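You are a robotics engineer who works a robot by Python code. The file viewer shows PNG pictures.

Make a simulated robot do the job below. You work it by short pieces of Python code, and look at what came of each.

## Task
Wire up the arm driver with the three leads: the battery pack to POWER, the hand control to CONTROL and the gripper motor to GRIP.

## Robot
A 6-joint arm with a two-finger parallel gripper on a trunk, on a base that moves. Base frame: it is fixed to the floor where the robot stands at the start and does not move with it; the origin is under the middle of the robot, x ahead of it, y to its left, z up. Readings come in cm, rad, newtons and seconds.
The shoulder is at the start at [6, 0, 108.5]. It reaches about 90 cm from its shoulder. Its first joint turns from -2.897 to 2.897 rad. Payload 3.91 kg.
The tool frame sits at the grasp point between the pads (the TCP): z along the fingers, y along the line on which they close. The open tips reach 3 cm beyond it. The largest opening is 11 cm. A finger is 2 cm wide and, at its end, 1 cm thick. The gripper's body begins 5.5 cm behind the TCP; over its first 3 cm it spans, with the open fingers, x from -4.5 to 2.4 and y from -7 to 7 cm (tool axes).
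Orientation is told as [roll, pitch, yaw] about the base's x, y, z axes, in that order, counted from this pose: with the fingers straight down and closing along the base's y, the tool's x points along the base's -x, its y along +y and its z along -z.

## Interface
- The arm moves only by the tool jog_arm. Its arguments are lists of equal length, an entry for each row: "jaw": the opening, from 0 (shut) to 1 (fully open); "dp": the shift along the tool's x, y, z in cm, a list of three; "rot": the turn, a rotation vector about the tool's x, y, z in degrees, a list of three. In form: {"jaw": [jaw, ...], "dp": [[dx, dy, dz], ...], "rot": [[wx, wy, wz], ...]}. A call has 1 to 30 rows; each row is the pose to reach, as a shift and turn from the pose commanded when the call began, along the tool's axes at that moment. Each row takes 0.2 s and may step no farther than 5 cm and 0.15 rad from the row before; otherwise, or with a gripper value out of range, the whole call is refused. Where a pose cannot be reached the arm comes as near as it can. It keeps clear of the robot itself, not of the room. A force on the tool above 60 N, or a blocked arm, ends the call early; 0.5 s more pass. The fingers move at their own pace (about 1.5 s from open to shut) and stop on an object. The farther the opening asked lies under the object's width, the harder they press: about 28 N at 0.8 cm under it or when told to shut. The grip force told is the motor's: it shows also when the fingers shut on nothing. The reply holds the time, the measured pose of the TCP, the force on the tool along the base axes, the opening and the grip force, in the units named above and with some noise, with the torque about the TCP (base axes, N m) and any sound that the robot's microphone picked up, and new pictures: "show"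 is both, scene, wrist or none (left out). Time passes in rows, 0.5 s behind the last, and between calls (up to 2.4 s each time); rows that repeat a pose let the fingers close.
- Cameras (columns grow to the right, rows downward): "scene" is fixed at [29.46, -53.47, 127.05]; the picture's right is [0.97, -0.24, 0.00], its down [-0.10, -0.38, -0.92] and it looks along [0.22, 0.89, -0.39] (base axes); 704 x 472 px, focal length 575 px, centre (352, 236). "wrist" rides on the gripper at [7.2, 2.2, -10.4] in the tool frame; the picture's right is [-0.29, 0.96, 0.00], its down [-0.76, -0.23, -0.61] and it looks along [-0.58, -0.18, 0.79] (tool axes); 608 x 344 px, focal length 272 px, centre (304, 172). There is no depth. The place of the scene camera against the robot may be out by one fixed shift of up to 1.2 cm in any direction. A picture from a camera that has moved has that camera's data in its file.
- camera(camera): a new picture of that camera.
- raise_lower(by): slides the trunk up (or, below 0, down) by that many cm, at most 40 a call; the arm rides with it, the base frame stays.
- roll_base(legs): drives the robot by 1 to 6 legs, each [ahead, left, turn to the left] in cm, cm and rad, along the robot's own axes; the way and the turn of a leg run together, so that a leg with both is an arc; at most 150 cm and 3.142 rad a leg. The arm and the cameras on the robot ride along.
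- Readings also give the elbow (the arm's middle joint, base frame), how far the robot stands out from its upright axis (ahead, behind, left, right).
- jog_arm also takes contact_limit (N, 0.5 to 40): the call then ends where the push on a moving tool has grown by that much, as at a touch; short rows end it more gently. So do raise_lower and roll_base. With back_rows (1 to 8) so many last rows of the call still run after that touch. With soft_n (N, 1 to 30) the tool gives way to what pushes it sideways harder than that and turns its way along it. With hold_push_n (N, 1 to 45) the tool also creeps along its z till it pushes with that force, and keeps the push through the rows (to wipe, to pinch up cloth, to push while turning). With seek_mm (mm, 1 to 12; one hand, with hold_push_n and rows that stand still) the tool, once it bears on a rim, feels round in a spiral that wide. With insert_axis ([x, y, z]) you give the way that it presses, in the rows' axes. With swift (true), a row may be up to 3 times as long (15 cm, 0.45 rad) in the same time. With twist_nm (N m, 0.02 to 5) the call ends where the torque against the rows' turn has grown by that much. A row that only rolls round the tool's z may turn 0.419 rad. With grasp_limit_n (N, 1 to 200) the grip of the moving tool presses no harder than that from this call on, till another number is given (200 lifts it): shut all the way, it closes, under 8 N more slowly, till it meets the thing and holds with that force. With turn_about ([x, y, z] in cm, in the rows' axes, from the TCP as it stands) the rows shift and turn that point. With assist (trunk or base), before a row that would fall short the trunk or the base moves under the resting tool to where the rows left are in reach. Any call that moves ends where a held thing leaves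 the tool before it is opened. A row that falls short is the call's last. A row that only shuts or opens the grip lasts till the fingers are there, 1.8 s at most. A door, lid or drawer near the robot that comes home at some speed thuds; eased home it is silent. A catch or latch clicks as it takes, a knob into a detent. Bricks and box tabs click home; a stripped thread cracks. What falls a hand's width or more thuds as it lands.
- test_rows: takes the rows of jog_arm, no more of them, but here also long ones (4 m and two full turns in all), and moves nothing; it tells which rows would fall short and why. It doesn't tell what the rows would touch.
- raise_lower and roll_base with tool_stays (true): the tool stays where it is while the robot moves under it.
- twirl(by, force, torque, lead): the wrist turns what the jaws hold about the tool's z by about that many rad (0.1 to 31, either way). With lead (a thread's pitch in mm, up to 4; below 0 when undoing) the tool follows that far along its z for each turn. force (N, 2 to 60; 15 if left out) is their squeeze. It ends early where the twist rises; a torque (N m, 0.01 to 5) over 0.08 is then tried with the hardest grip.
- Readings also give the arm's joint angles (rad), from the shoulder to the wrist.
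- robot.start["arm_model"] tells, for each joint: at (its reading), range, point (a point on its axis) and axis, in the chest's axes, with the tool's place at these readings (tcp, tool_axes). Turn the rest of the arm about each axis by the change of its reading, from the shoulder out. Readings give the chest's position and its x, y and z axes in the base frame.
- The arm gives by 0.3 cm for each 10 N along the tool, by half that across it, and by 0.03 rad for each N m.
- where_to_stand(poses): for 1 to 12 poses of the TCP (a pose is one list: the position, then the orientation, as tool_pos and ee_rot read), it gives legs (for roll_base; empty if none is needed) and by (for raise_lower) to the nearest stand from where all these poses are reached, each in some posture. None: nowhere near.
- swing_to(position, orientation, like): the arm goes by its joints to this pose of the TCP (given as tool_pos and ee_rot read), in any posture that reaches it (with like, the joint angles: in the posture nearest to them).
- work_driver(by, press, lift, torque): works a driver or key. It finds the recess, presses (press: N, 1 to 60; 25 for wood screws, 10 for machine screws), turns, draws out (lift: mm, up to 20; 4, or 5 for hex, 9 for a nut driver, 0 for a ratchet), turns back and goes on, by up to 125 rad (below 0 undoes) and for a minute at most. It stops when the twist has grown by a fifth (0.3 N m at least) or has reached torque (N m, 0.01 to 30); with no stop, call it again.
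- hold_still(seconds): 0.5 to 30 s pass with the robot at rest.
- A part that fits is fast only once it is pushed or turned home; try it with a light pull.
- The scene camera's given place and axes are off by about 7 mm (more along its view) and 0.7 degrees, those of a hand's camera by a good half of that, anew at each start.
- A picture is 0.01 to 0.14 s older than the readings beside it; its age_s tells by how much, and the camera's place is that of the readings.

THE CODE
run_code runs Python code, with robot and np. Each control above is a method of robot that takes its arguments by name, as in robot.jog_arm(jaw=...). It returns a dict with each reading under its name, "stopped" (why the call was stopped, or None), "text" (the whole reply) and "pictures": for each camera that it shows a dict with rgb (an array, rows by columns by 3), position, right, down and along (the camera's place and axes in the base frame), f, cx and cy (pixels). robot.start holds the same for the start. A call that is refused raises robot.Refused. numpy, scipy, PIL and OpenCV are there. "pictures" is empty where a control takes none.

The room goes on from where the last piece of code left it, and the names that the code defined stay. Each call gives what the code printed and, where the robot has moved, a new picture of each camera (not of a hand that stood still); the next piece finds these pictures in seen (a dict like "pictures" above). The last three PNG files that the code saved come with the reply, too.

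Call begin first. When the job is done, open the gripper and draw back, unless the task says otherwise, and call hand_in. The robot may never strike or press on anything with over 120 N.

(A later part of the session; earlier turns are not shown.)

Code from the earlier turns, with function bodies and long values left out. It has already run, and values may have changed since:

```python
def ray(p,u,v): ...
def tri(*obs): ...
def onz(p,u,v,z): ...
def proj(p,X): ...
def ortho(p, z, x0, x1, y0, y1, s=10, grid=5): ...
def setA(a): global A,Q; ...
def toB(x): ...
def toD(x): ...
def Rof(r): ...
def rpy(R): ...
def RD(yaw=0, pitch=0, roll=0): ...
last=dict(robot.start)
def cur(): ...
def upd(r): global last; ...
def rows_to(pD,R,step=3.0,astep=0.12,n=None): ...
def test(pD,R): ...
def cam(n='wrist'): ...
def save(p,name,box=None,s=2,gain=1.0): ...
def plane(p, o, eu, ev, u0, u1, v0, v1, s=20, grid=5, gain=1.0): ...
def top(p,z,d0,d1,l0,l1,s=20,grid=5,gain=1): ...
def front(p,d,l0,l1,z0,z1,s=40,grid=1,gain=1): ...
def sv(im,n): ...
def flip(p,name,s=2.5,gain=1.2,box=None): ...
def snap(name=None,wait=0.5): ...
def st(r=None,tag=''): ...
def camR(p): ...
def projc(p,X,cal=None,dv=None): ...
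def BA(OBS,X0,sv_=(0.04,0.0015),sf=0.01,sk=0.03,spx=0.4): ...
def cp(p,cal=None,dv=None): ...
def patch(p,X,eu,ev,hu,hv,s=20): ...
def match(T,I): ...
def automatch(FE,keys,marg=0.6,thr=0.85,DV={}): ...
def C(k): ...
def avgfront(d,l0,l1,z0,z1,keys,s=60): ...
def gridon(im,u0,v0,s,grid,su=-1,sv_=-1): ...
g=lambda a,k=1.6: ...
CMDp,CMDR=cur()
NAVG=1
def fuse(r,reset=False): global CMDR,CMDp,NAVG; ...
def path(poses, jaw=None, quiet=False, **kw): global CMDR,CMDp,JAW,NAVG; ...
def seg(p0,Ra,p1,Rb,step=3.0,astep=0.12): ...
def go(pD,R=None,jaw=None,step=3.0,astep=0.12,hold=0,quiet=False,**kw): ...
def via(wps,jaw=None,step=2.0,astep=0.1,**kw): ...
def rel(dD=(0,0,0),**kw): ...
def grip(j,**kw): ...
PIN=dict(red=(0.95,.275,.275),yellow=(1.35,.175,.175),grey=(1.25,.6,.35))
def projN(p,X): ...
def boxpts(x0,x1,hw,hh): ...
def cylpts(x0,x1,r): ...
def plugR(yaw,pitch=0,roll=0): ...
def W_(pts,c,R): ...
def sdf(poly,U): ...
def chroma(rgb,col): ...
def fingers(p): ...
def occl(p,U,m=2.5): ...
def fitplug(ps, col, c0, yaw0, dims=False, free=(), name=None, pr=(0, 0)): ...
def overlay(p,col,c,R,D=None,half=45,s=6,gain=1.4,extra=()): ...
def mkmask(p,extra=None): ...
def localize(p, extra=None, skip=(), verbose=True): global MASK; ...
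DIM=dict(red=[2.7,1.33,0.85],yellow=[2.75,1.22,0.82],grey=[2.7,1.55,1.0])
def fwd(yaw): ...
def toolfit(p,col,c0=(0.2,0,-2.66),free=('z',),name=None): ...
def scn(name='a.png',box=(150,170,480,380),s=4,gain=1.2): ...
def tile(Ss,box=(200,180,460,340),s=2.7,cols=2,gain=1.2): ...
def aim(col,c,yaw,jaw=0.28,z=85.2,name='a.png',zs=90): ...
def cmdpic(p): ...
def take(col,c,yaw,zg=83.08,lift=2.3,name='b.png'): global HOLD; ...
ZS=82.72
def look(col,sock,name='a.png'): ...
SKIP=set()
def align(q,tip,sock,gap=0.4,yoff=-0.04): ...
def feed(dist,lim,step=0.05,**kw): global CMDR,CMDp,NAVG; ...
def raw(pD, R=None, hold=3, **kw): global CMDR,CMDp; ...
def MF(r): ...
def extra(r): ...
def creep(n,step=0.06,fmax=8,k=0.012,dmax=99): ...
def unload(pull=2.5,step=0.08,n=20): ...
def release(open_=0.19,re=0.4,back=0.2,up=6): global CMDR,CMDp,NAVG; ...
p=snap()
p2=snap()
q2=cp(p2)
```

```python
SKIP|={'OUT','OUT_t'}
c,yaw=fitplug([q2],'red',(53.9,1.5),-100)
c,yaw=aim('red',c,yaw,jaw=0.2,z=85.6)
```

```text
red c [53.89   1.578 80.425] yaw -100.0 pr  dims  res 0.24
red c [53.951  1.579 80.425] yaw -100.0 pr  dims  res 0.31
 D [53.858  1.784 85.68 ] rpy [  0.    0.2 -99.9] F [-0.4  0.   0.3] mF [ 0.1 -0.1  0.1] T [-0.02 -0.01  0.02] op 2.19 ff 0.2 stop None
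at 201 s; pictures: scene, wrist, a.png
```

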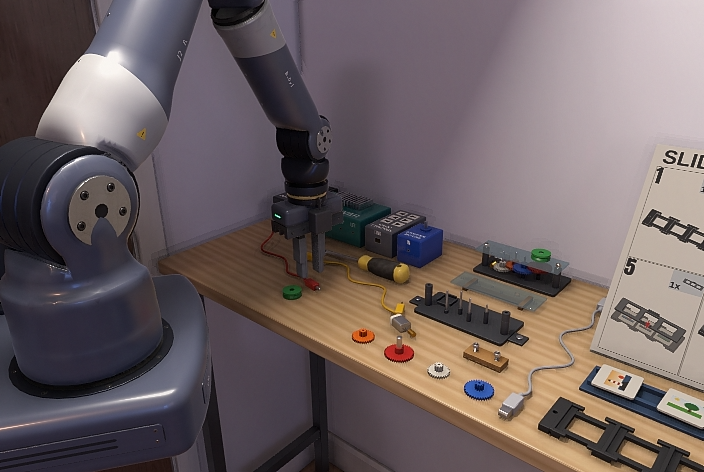

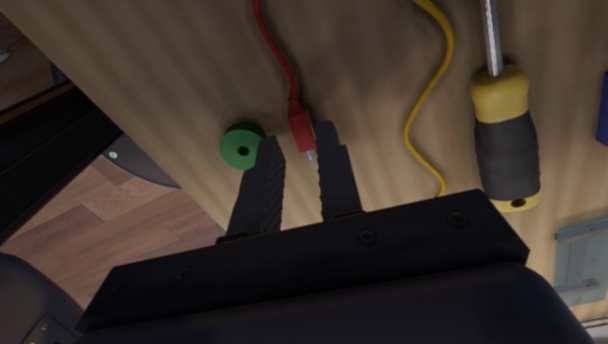

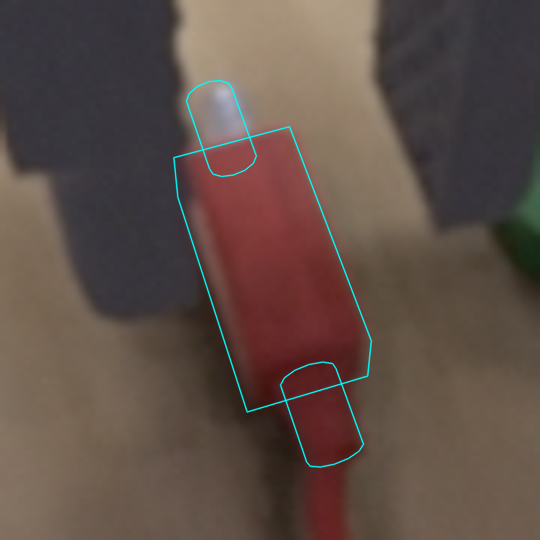

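```python
JAW=0.185
grip(0.185)
pb=take('red',c,yaw)
```

```text
D [53.88   1.745 85.65 ] rpy [ -0.1   0.2 -99.9] F [ 0.3 -0.1  1.1] mF [-0.1  0.  -0.2] T [-0.02 -0.02 -0.05] op 1.99 ff 0.0 stop None
 D [53.949  1.686 83.17 ] rpy [ -0.1   0.2 -99.9] F [-0.4 -0.2 -0.6] mF [ 0.3 -0.3 -0. ] T [ 0.03  0.01 -0.02] op 1.99 ff 0.2 stop None
 D [53.917  1.817 83.14 ] rpy [ -0.1   0.2 -99.9] F [-0.2  0.1 -0.3] mF [-0.2  0.1  0.3] T [ 0.    0.   -0.02] op 1.19 ff 27.9 stop None
HOLD [-0.2    0.     2.677]
 D [53.999  1.724 85.4  ] rpy [ -0.1   0.2 -99.9] F [-0.1 -0.5 -0.2] mF None T [0.03 0.01 0.03] op 1.19 ff 28.2 stop None
 D [54.013  1.726 85.38 ] rpy [ -0.1   0.2 -99.9] F [-0.1 -1.2 -0.3] mF [ 0.   0.2 -0.1] T [0.01 0.04 0.01] op 1.19 ff 27.9 stop None
at 209 s; pictures: scene, wrist, b.png
```

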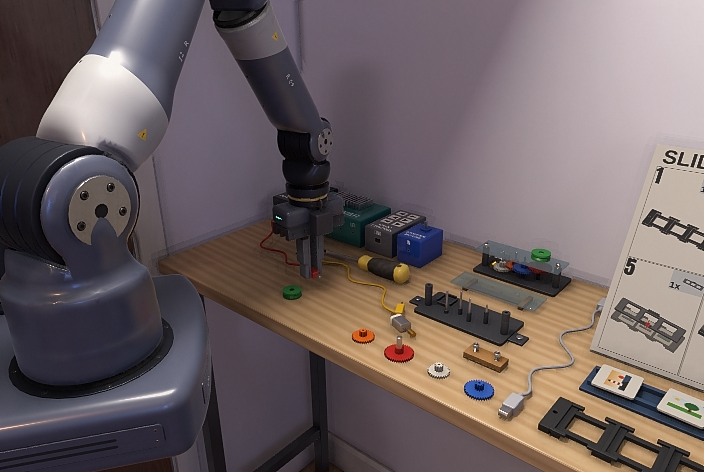

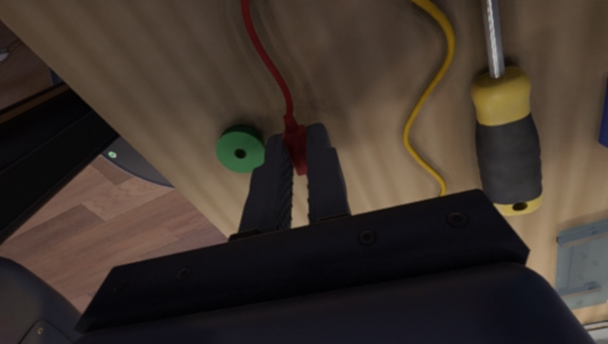

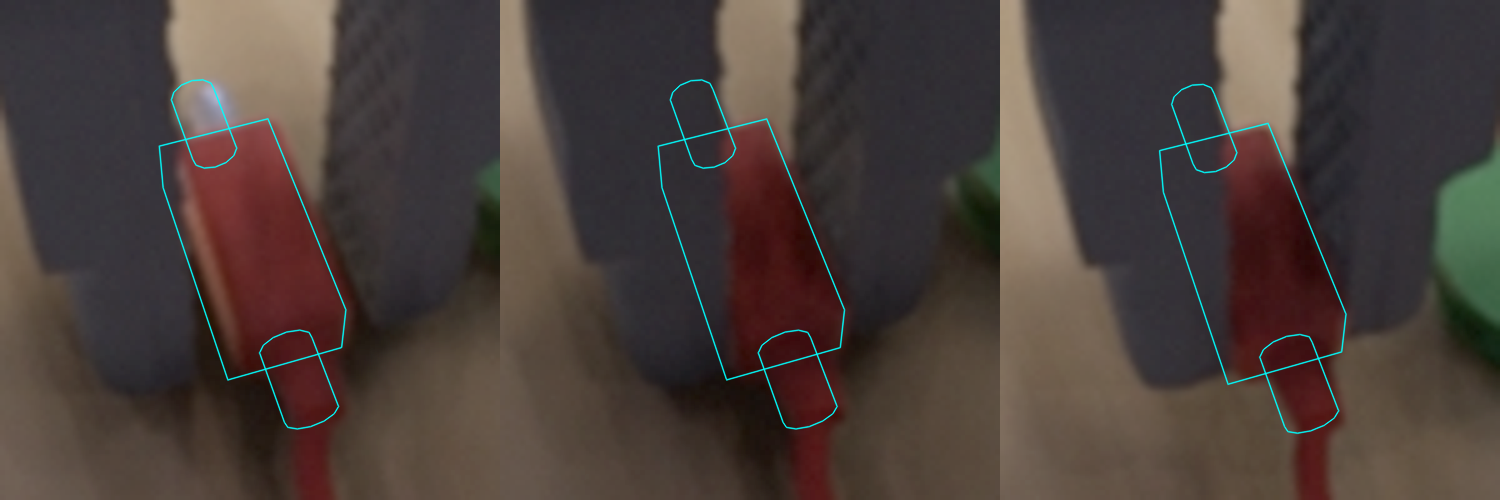

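```python
zt=ZS+HOLD[2]
via([([55,5,87],RD(-85)),([59,11,87],RD(-45)),([64,16,86.5],RD(-10)),([66.8,16.75,zt],RD(0))],step=0.7,astep=0.08)
q,tip=look('red','POWER');S=scn('b.png')
```

```text
D [66.966 16.765 85.43 ] rpy [-0.2  0.  -0.2] F [ 0.2 -0.5  0.5] mF None T [0.01 0.04 0.03] op 1.19 ff 27.2 stop None
too few 2
tip [69.342 16.749 82.728] socket 71.32 16.75 82.73 plug rpy [-0.06  0.   -0.04] cmd [66.842 16.754 85.406]
at 217 s; pictures: scene, wrist, a.png, b.png
```

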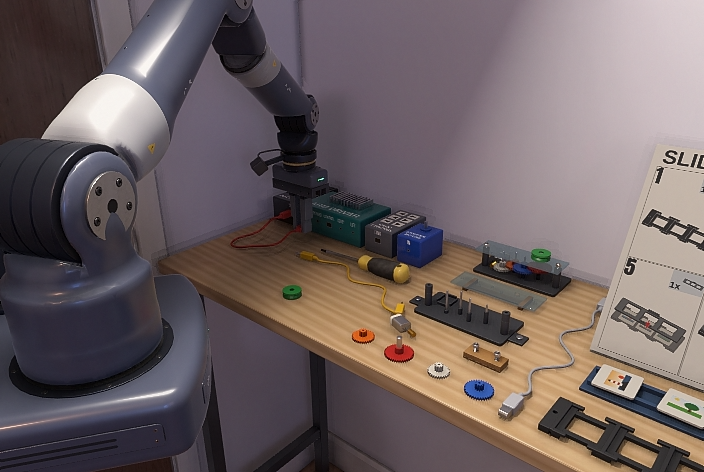

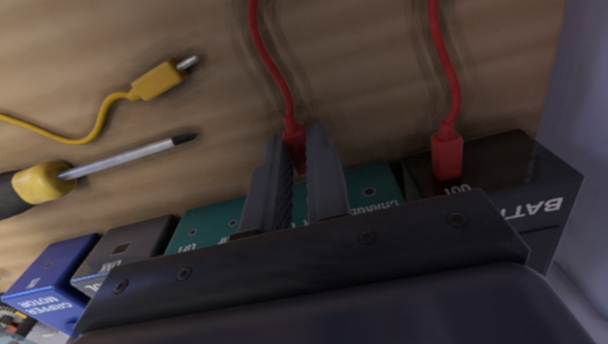

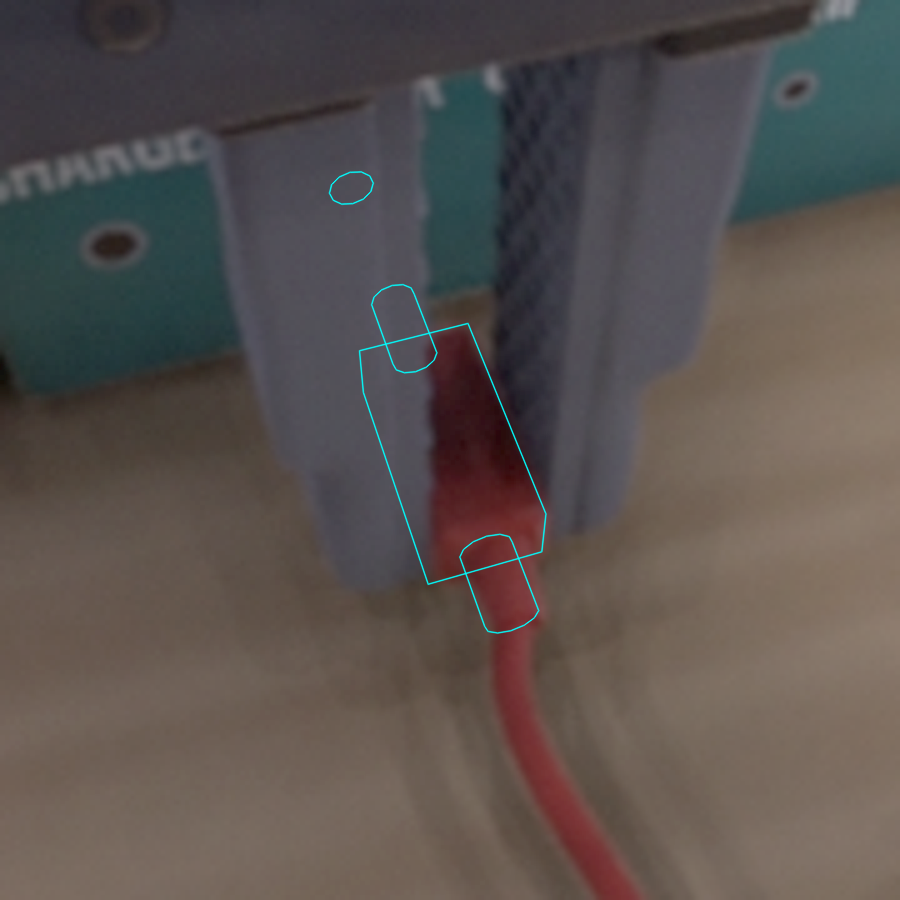

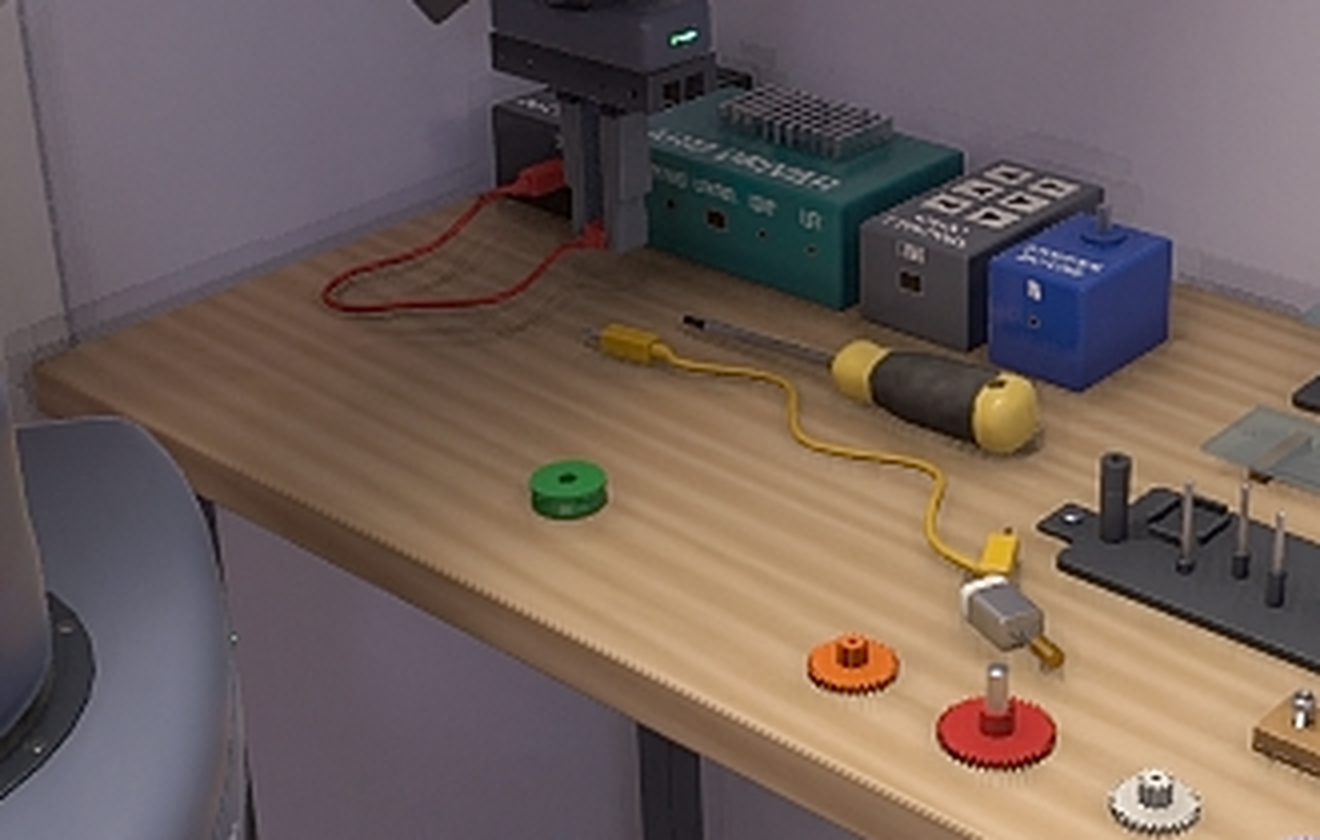

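```python
rel((1.3,0,0),step=0.5,hold=1)
q,tip=look('red','POWER')
align(q,tip,'POWER',gap=0.25,yoff=-0.05)
d0=toD(CMDp)[0];print('face at',d0+0.25,'home at',d0+0.25+0.9)
r=creep(12,step=0.07,fmax=6,k=0.015)
```

```text
D [68.161 16.756 85.29 ] rpy [-0.2  0.  -0.2] F [ 0.4 -0.4  0.1] mF None T [ 0.   -0.01  0.  ] op 1.19 ff 27.6 stop None
loc n 4 rms 0.07 cam shift [-0.003 -0.029 -0.005] tip-cmd [ 0.086  0.012 -0.113] rot-cmd [-0.1   0.03 -0.14]
tip [70.731 16.753 82.591] socket 71.32 16.75 82.73 plug rpy [-0.19  0.03 -0.21] cmd [68.146 16.754 85.382]
 D [68.474 16.663 85.46 ] rpy [-0.1  0.   0.3] F [-0.1 -0.2 -0.7] mF [0.4 0.2 0.1] T [ 0.02 -0.05 -0.01] op 1.19 ff 28.5 stop None
face at 68.73105234319348 home at 69.63105234319349
cmd [68.551 16.763 85.51 ] meas [68.55 16.86 85.53] F [ 0.3 -0.  -0.3] T [ 0.02 -0.    0.  ] 1.19 
cmd [68.621 16.763 85.51 ] meas [68.55 16.86 85.53] F [ 0.1 -0.   0. ] T [-0.01 -0.03 -0.04] 1.19 
cmd [68.691 16.763 85.51 ] meas [68.77 16.71 85.48] F [-0.4  1.4 -1.3] T [0.03 0.05 0.06] 1.19 
cmd [68.761 16.785 85.491] meas [68.77 16.71 85.48] F [-0.9  1.8 -1.9] T [0.08 0.06 0.05] 1.19 
cmd [68.831 16.812 85.463] meas [68.84 16.72 85.47] F [-0.9  0.5 -0.4] T [0.01 0.02 0.02] 1.19 
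cmd [68.901 16.82  85.463] meas [68.91 16.82 85.43] F [-1.6 -0.8 -0.3] T [-0.07  0.06 -0.04] 1.19 
cmd [68.971 16.808 85.463] meas [68.95 16.76 85.41] F [-2.7 -0.   0.4] T [-0.03  0.04  0.02] 1.19 
cmd [69.041 16.808 85.463] meas [68.95 16.76 85.41] F [-2.7 -0.3 -0.3] T [-0.01  0.06 -0.01] 1.19 
cmd [69.111 16.808 85.463] meas [69.   16.75 85.41] F [-3.9 -0.2  0.2] T [-0.01  0.06  0.03] 1.19 
cmd [69.181 16.808 85.463] meas [69.05 16.81 85.41] F [-4.  -0.6  0.1] T [0.01 0.04 0.03] 1.19 
cmd [69.251 16.799 85.463] meas [69.06 16.81 85.41] F [-4.6 -0.1  0.4] T [-0.    0.09  0.  ] 1.19 
cmd [69.321 16.799 85.463] meas [69.1  16.82 85.41] F [-5.8 -1.5  0.8] T [-0.02  0.08 -0.06] 1.19
at 230 s; pictures: scene, wrist, a.png
```

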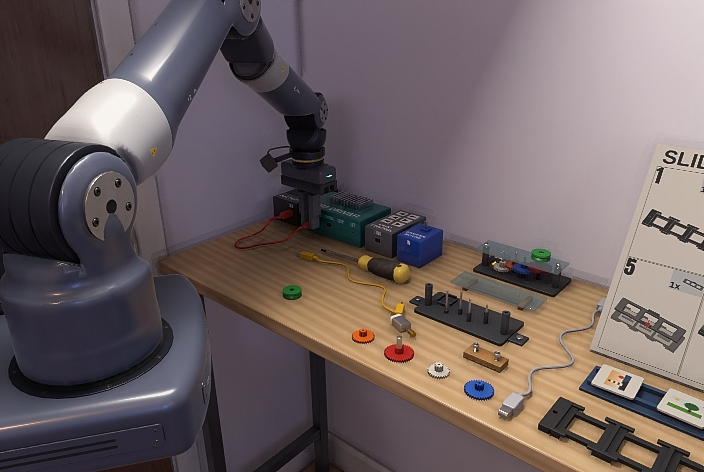

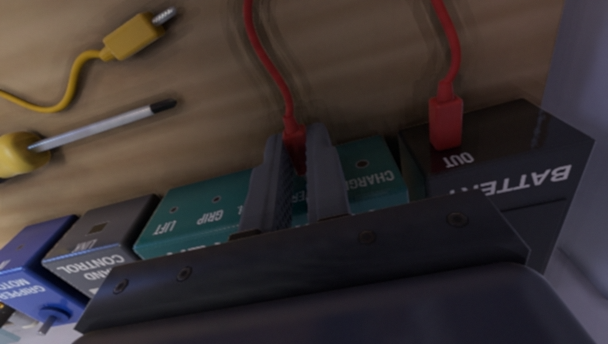

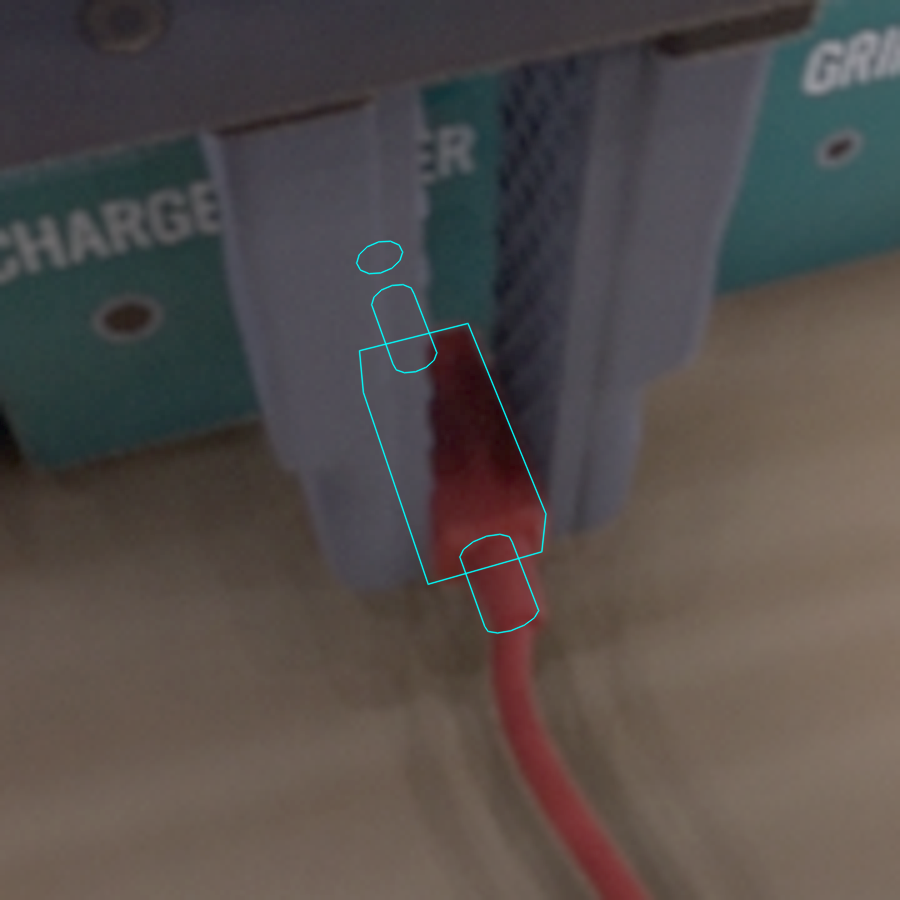

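```python
r=creep(18,step=0.07,fmax=15,k=0.015)
q,tip=look('red','POWER')
unload(pull=2.0,step=0.1)
```

```text
cmd [69.391 16.799 85.463] meas [69.08 16.79 85.37] F [-7.1 -0.4  1.2] T [-0.03  0.15 -0.02] 1.19 
cmd [69.461 16.799 85.481] meas [69.11 16.79 85.37] F [-7.7 -0.1  1.1] T [-0.01  0.16 -0.02] 1.19 
cmd [69.531 16.799 85.498] meas [69.15 16.8  85.37] F [-8.4 -1.2  1.5] T [-0.01  0.15 -0.03] 1.19 
cmd [69.601 16.78  85.52 ] meas [69.29 16.79 85.44] F [-9.7  0.1  1.6] T [-0.02  0.21 -0.02] 1.19 
cmd [69.671 16.78  85.544] meas [69.29 16.78 85.44] F [-10.1  -0.1   1.8] T [-0.01  0.2  -0.01] 1.19 
cmd [69.741 16.78  85.571] meas [69.32 16.78 85.44] F [-10.1   0.2   0.3] T [-0.03  0.23  0.02] 1.19 
cmd [69.811 16.78  85.571] meas [69.54 16.82 85.61] F [-8.   0.3 -1. ] T [-0.02  0.2   0.  ] 1.19 
cmd [69.881 16.78  85.556] meas [69.54 16.82 85.61] F [-8.4  0.7 -1. ] T [-0.02  0.2  -0.02] 1.19 
cmd [69.951 16.79  85.541] meas [69.74 16.75 85.45] F [-8.   0.6  0.4] T [-0.    0.16  0.02] 1.19 ['heard: snap']
cmd [70.021 16.798 85.541] meas [69.76 16.76 85.45] F [-9.4 -1.1  1.1] T [-0.02  0.23 -0.04] 1.19 
cmd [70.091 16.782 85.558] meas [69.78 16.76 85.46] F [-11.2  -0.2  -0.7] T [-0.01  0.25 -0.05] 1.19 
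cmd [70.161 16.782 85.547] meas [69.78 16.76 85.46] F [-11.6   0.3  -0.6] T [-0.    0.26 -0.01] 1.19 
cmd [70.231 16.782 85.538] meas [69.78 16.76 85.46] F [-14.8   0.1   2. ] T [-0.    0.28 -0.01] 1.19 
cmd [70.301 16.782 85.568] meas [69.79 16.76 85.47] F [-14.7   0.4   0.5] T [ 0.01  0.27 -0.06] 1.19 
cmd [70.371 16.782 85.577] meas [69.79 16.76 85.47] F [-17.4   0.7   0.7] T [ 0.03  0.29 -0.02] 1.19 
loc n 7 rms 0.04 cam shift [ 0.174 -0.033  0.068] tip-cmd [-0.592  0.022 -0.122] rot-cmd [-0.19  1.07  0.13]
tip [72.276 16.819 82.731] socket 71.32 16.75 82.73 plug rpy [-0.12  1.05  0.3 ] cmd [70.371 16.782 85.577]
cmd [70.271 16.782 85.592] meas [69.79 16.76 85.47] F [-14.5   0.5   0. ] 
cmd [70.171 16.782 85.592] meas [69.78 16.76 85.46] F [-13.1  -0.8  -0.4] 
cmd [70.071 16.771 85.592] meas [69.78 16.76 85.46] F [-11.3   0.1  -0.6] 
cmd [69.971 16.771 85.583] meas [69.78 16.76 85.46] F [-7.4  0.5 -1.8] 
cmd [69.871 16.771 85.556] meas [69.77 16.77 85.45] F [-5.9 -0.7 -1.5] 
cmd [69.771 16.76  85.534] meas [69.76 16.76 85.45] F [-3.8  0.5 -1.8] 
cmd [69.671 16.76  85.507] meas [69.75 16.76 85.44] F [-0.6  1.  -0.2] 
cmd [69.571 16.775 85.507] meas [69.74 16.75 85.43] F [ 2.8  0.9 -1.1]
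at 251 s; pictures: scene, wrist, a.png
```

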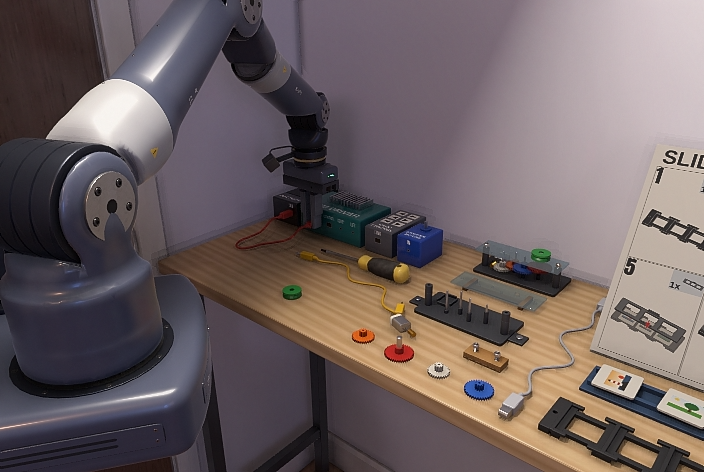

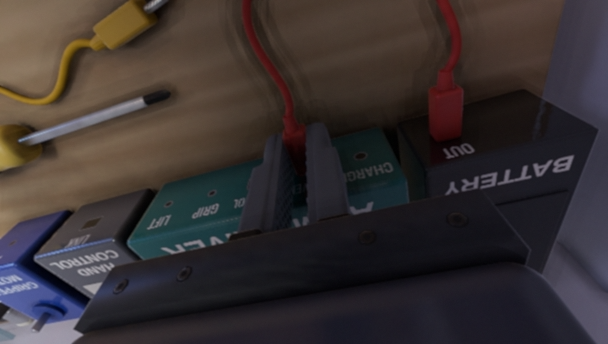

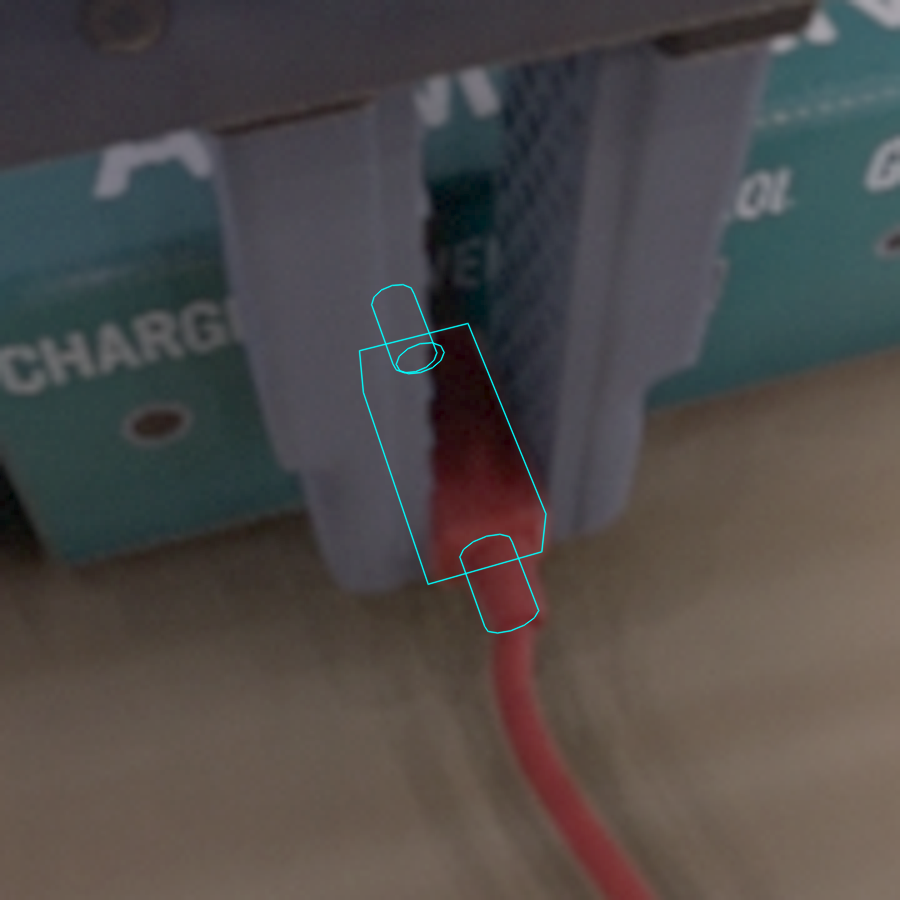

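```python
release(re=0.35,back=0.22)
SKIP|={'POWER','POWER_t'}
go([64,17,92],RD(0,-10),jaw=1.0,hold=3);p=snap();q,_=localize(p,skip=SKIP)
flip(p,'a.png',s=2.2,gain=1.5)
go([53,8,102],RD(10,0));p2=snap();q2=cp(p2)
sv(top(q2,80.42,40,76,-26,32,s=24,grid=2,gain=1.3),'b.png')
```

```text
reseat [-5.5 -0.5 -1.7] [69.765 16.759 85.45 ]
relax [-1.2  0.7  0.1] [69.751 16.756 85.44 ]
 D [69.791 16.62  85.48 ] rpy [0.1 0.1 0.3] F [-0.9  0.3 -0.5] mF [-0.2  0.2 -0.1] T [ 0.02 -0.    0.02] op 2.11 ff 0.2 stop None
 D [69.766 16.637 85.47 ] rpy [-0.   0.1  0.3] F [0.  0.6 0.4] mF [-0.1 -0.  -0.1] T [-0.    0.01  0.02] op 2.11 ff 0.1 stop None
 D [69.224 16.803 91.45 ] rpy [0.1 0.1 0.3] F [-0.7  0.5  0.1] mF None T [-0.01 -0.   -0.02] op 2.11 ff 0.0 stop None
 D [64.019 17.067 92.09 ] rpy [  0.1 -10.1   0.2] F [ 0.  -0.5 -0.9] mF [-0.6 -0.2  0.1] T [-0.   -0.02  0.01] op 11.0 ff 0.0 stop None
loc n 12 rms 0.06 cam shift [ 0.065  0.002 -0.045] tip-cmd [0.018 0.105 0.024] rot-cmd [-0.05  0.05  0.16]
 D [ 52.958   8.032 102.03 ] rpy [ 0.1 -0.1 10.1] F [0.7 0.8 1.1] mF None T [-0.01  0.02 -0.02] op 11.0 ff 0.1 stop None
at 261 s; pictures: scene, wrist, a.png, b.png
```

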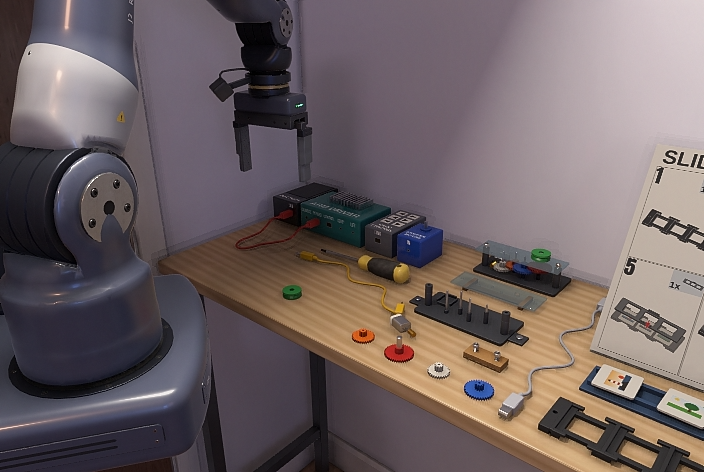

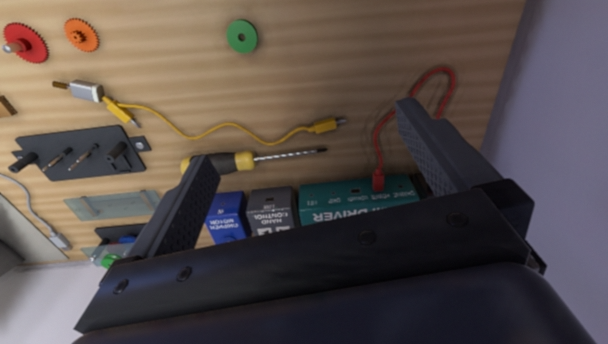

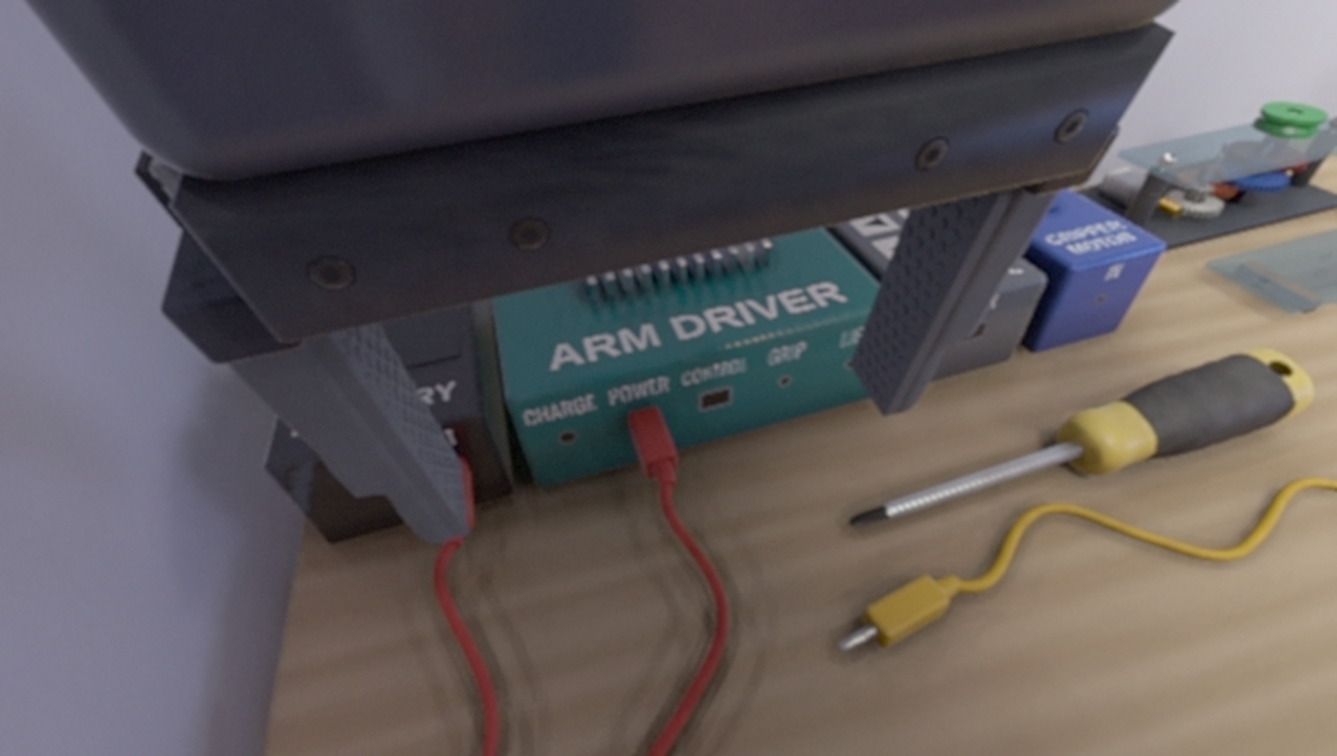

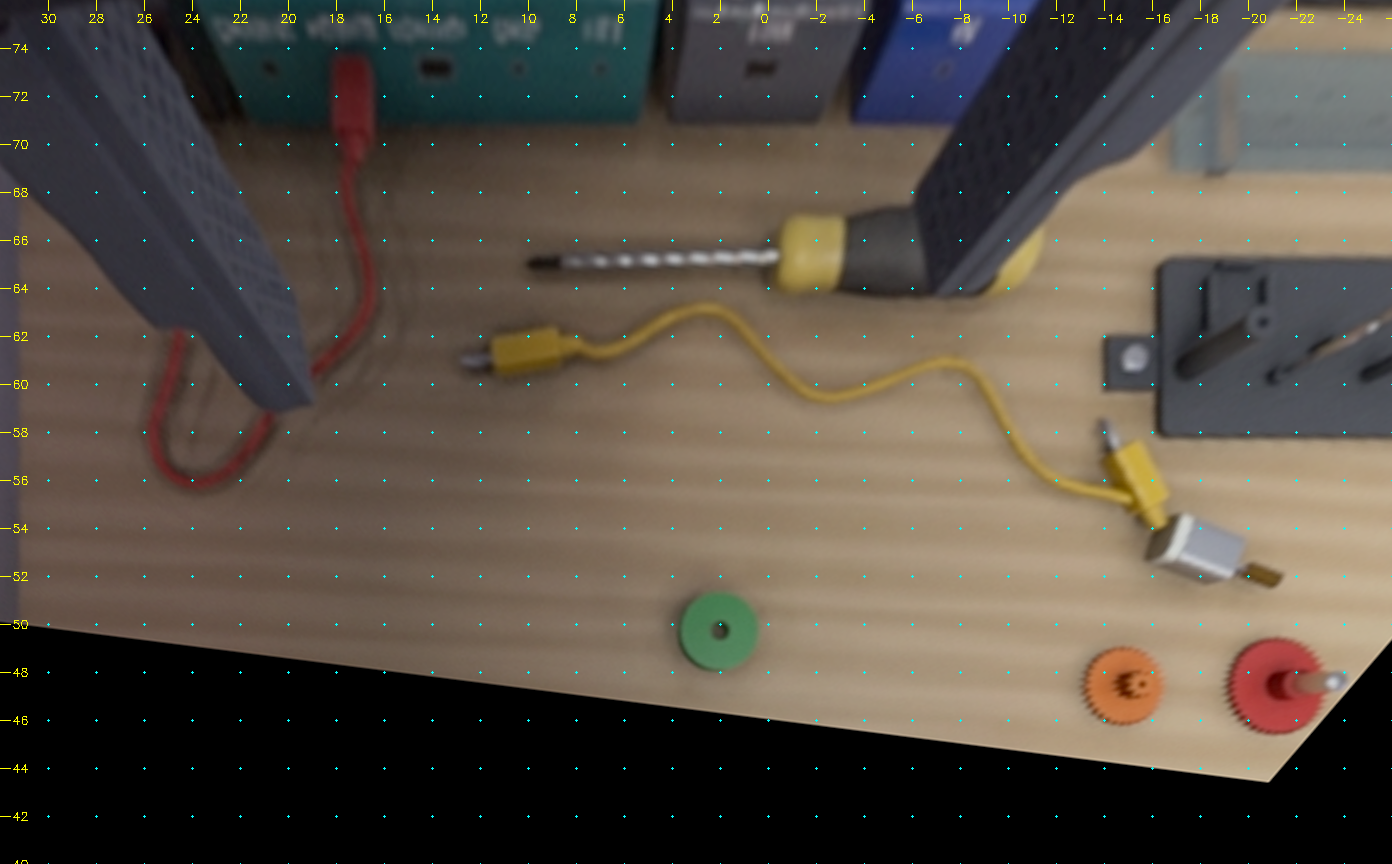

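```python
via([([52,-10,102],RD(-60)),([50,-28,100],RD(-130)),([48,-37,95],RD(-181))],step=2.5,jaw=0.23)
print(last['joint angles'])
c,yaw=aim('grey',(47.37,-38.83),-181,jaw=0.23,z=85.6)
test([54,-38.5,122],RD(-181))
```

```text
D [ 47.84  -36.837  95.04 ] rpy [  0.3   0.1 179.1] F [0.  0.4 0.4] mF None T [ 0.01  0.04 -0.04] op 2.57 ff 0.1 stop None
[0.147, 0.702, 0.0, 1.518, -0.003, 0.916, 2.414]
grey c [ 47.607 -38.711  80.5  ] yaw -180.5 pr  dims  res 0.21
 D [ 47.42  -38.842  85.55 ] rpy [  0.1  -0.2 179.1] F [ 0.5  0.7 -0.4] mF [ 0.1 -0.3  0.1] T [-0.01  0.03  0.  ] op 2.57 ff 0.0 stop None
every row is in reach
at 272 s; pictures: scene, wrist, a.png
```

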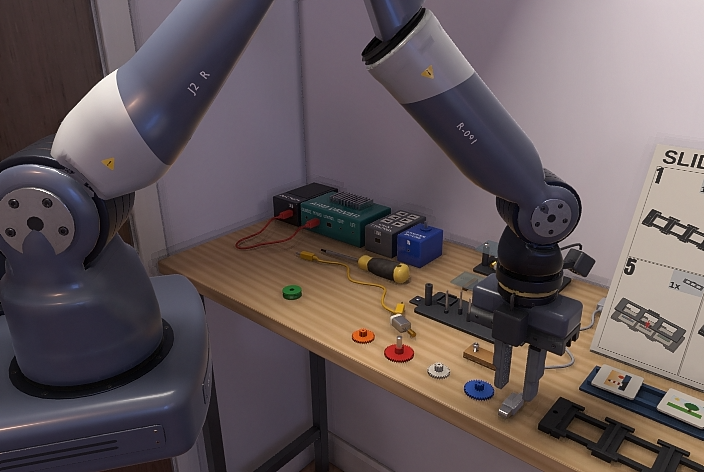

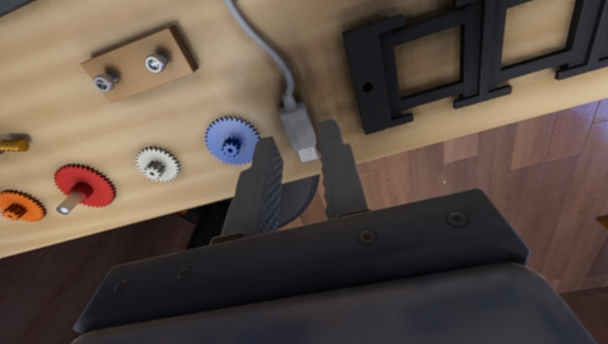

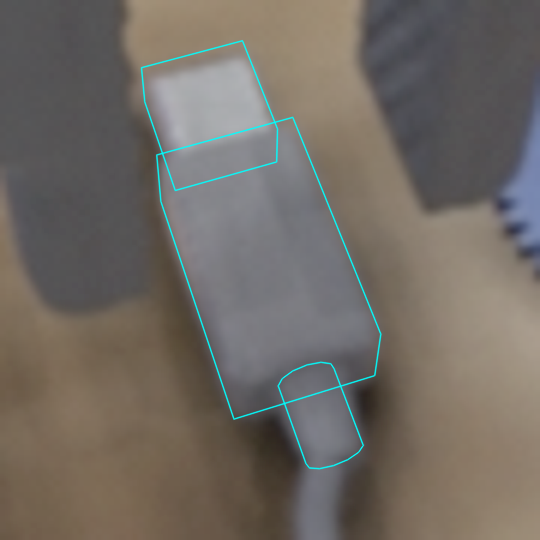

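```python
pg=cmdpic(snap('g4'))
PIN['grey']=(1.15,.6,.3)
c3,y3=fitplug([C('g1'),C('g2'),pg],'grey',(47.5,-38.8),-181,dims=True,name='a.png')
sv(np.vstack([np.hstack([top(x,z,44,51,-41.5,-36,s=60,grid=1) for x in [C('g1'),C('g2'),pg]]) for z in(80.85,)]),'b.png')
```

```text
grey c [ 47.382 -38.778  80.629] yaw -179.7 pr  dims [2.761 1.477 1.258] res 0.35
at 273 s; pictures: scene, wrist, a.png, b.png
```

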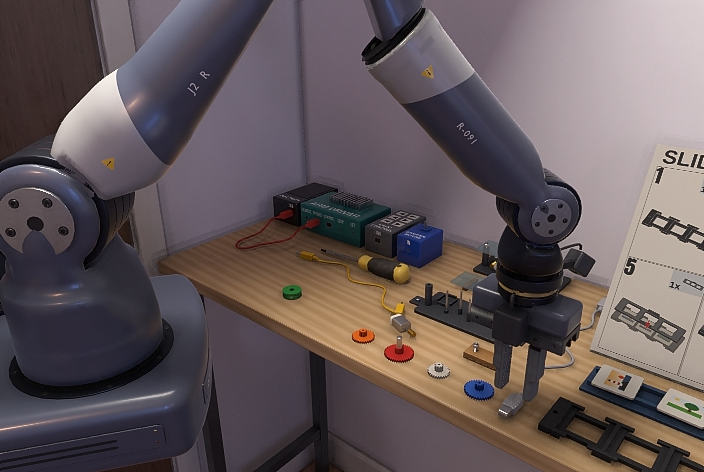

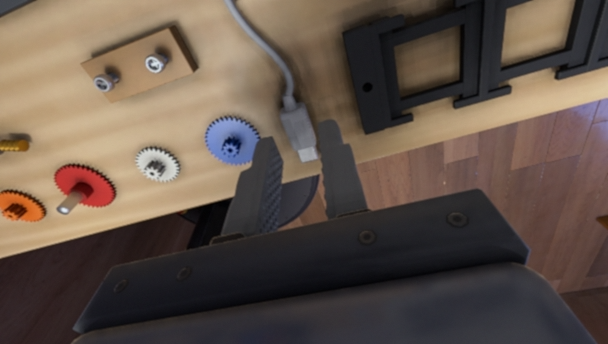

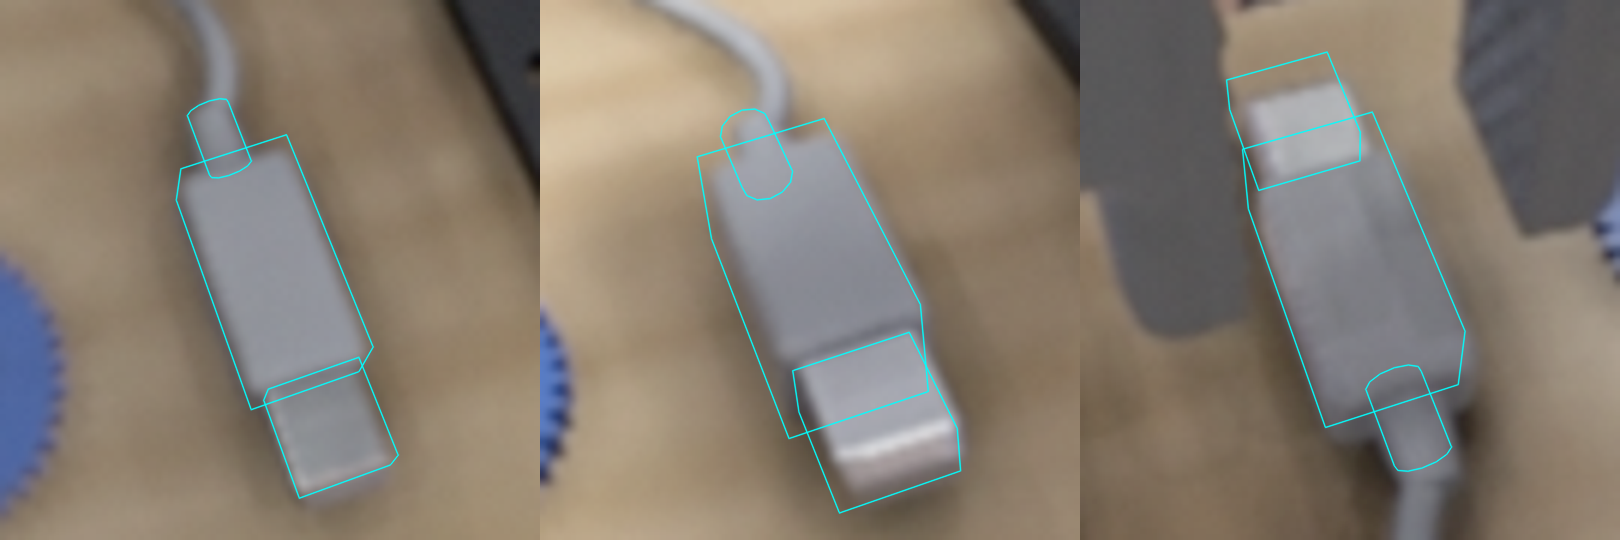

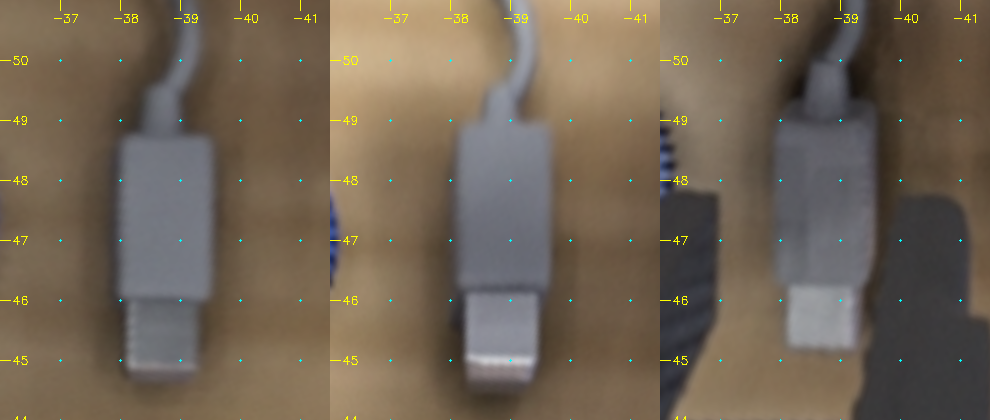

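```python
DIM['grey']=[2.7,1.55,0.86]
c=np.array([47.58,-38.74,80.43]);yaw=-180.7
pb=take('grey',c,yaw)
```

```text
D [ 47.69  -38.785  83.02 ] rpy [  0.1  -0.2 179. ] F [ 0.7 -0.   0.4] mF [ 0.1 -0.2 -0.2] T [ 0.02 -0.02 -0.03] op 2.57 ff 0.0 stop None
 D [ 47.705 -38.746  82.97 ] rpy [  0.1  -0.2 179. ] F [-0.3  0.7 -0.2] mF [ 0.  -0.1 -0.2] T [-0.02 -0.02  0.02] op 1.48 ff 27.7 stop None
HOLD [-0.2    0.     2.623]
 D [ 47.84  -38.779  85.27 ] rpy [  0.1  -0.2 179. ] F [-0.5 -0.2 -0.9] mF None T [-0.01 -0.01  0.01] op 1.48 ff 28.0 stop None
 D [ 47.779 -38.797  85.28 ] rpy [  0.1  -0.2 179.1] F [ 0.3  0.1 -0.9] mF [-0.  -0.3 -0.5] T [-0.01 -0.01 -0.01] op 1.48 ff 27.8 stop None
at 280 s; pictures: scene, wrist, b.png
```

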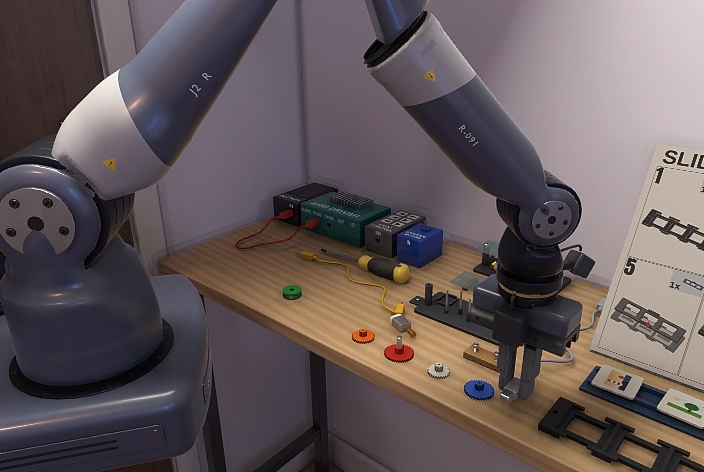

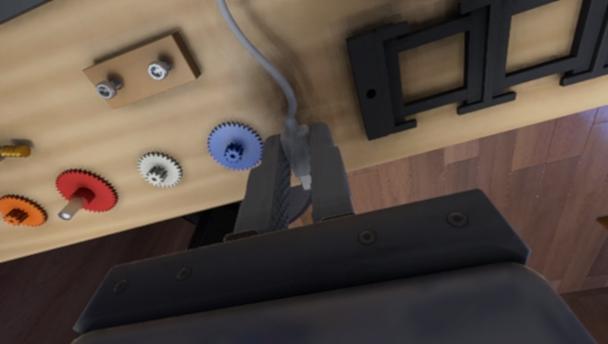

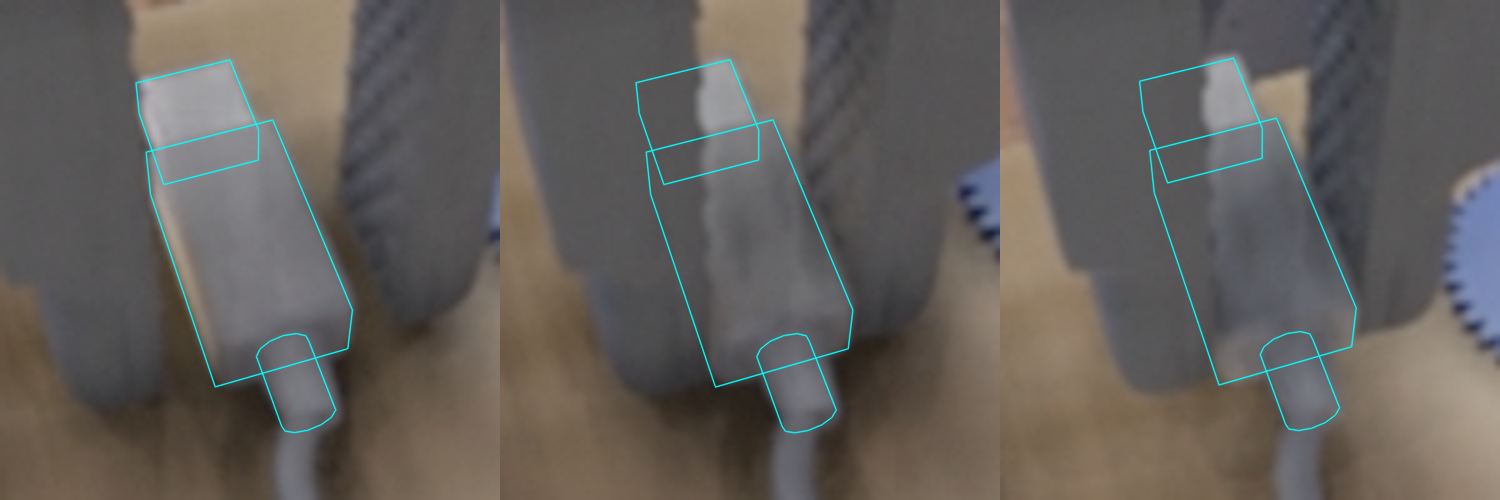

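```python
Ss=[]
for d,z in [(48.5,93),(49.5,100),(50.5,106)]:
    go([d,-38.5,z],RD(-180),step=0.7);Ss.append(cam('scene'))
sv(tile(Ss,box=(420,150,680,440),s=1.9,cols=3),'a.png')
```

```text
D [ 48.419 -38.448  92.91 ] rpy [  0.    0.  179.9] F [-0.3 -0.9 -0.6] mF None T [-0.    0.01 -0.02] op 1.48 ff 27.3 stop None
 D [ 49.355 -38.57  100.03 ] rpy [  0.    0.  179.9] F [-0.  -0.2 -0.4] mF None T [ 0.02 -0.    0.02] op 1.48 ff 28.5 stop None
 D [ 50.513 -38.419 106.15 ] rpy [  0.    0.  179.9] F [0.2 0.7 0.5] mF None T [-0.05 -0.02  0.02] op 1.48 ff 28.4 stop None
at 287 s; pictures: scene, wrist, a.png
```

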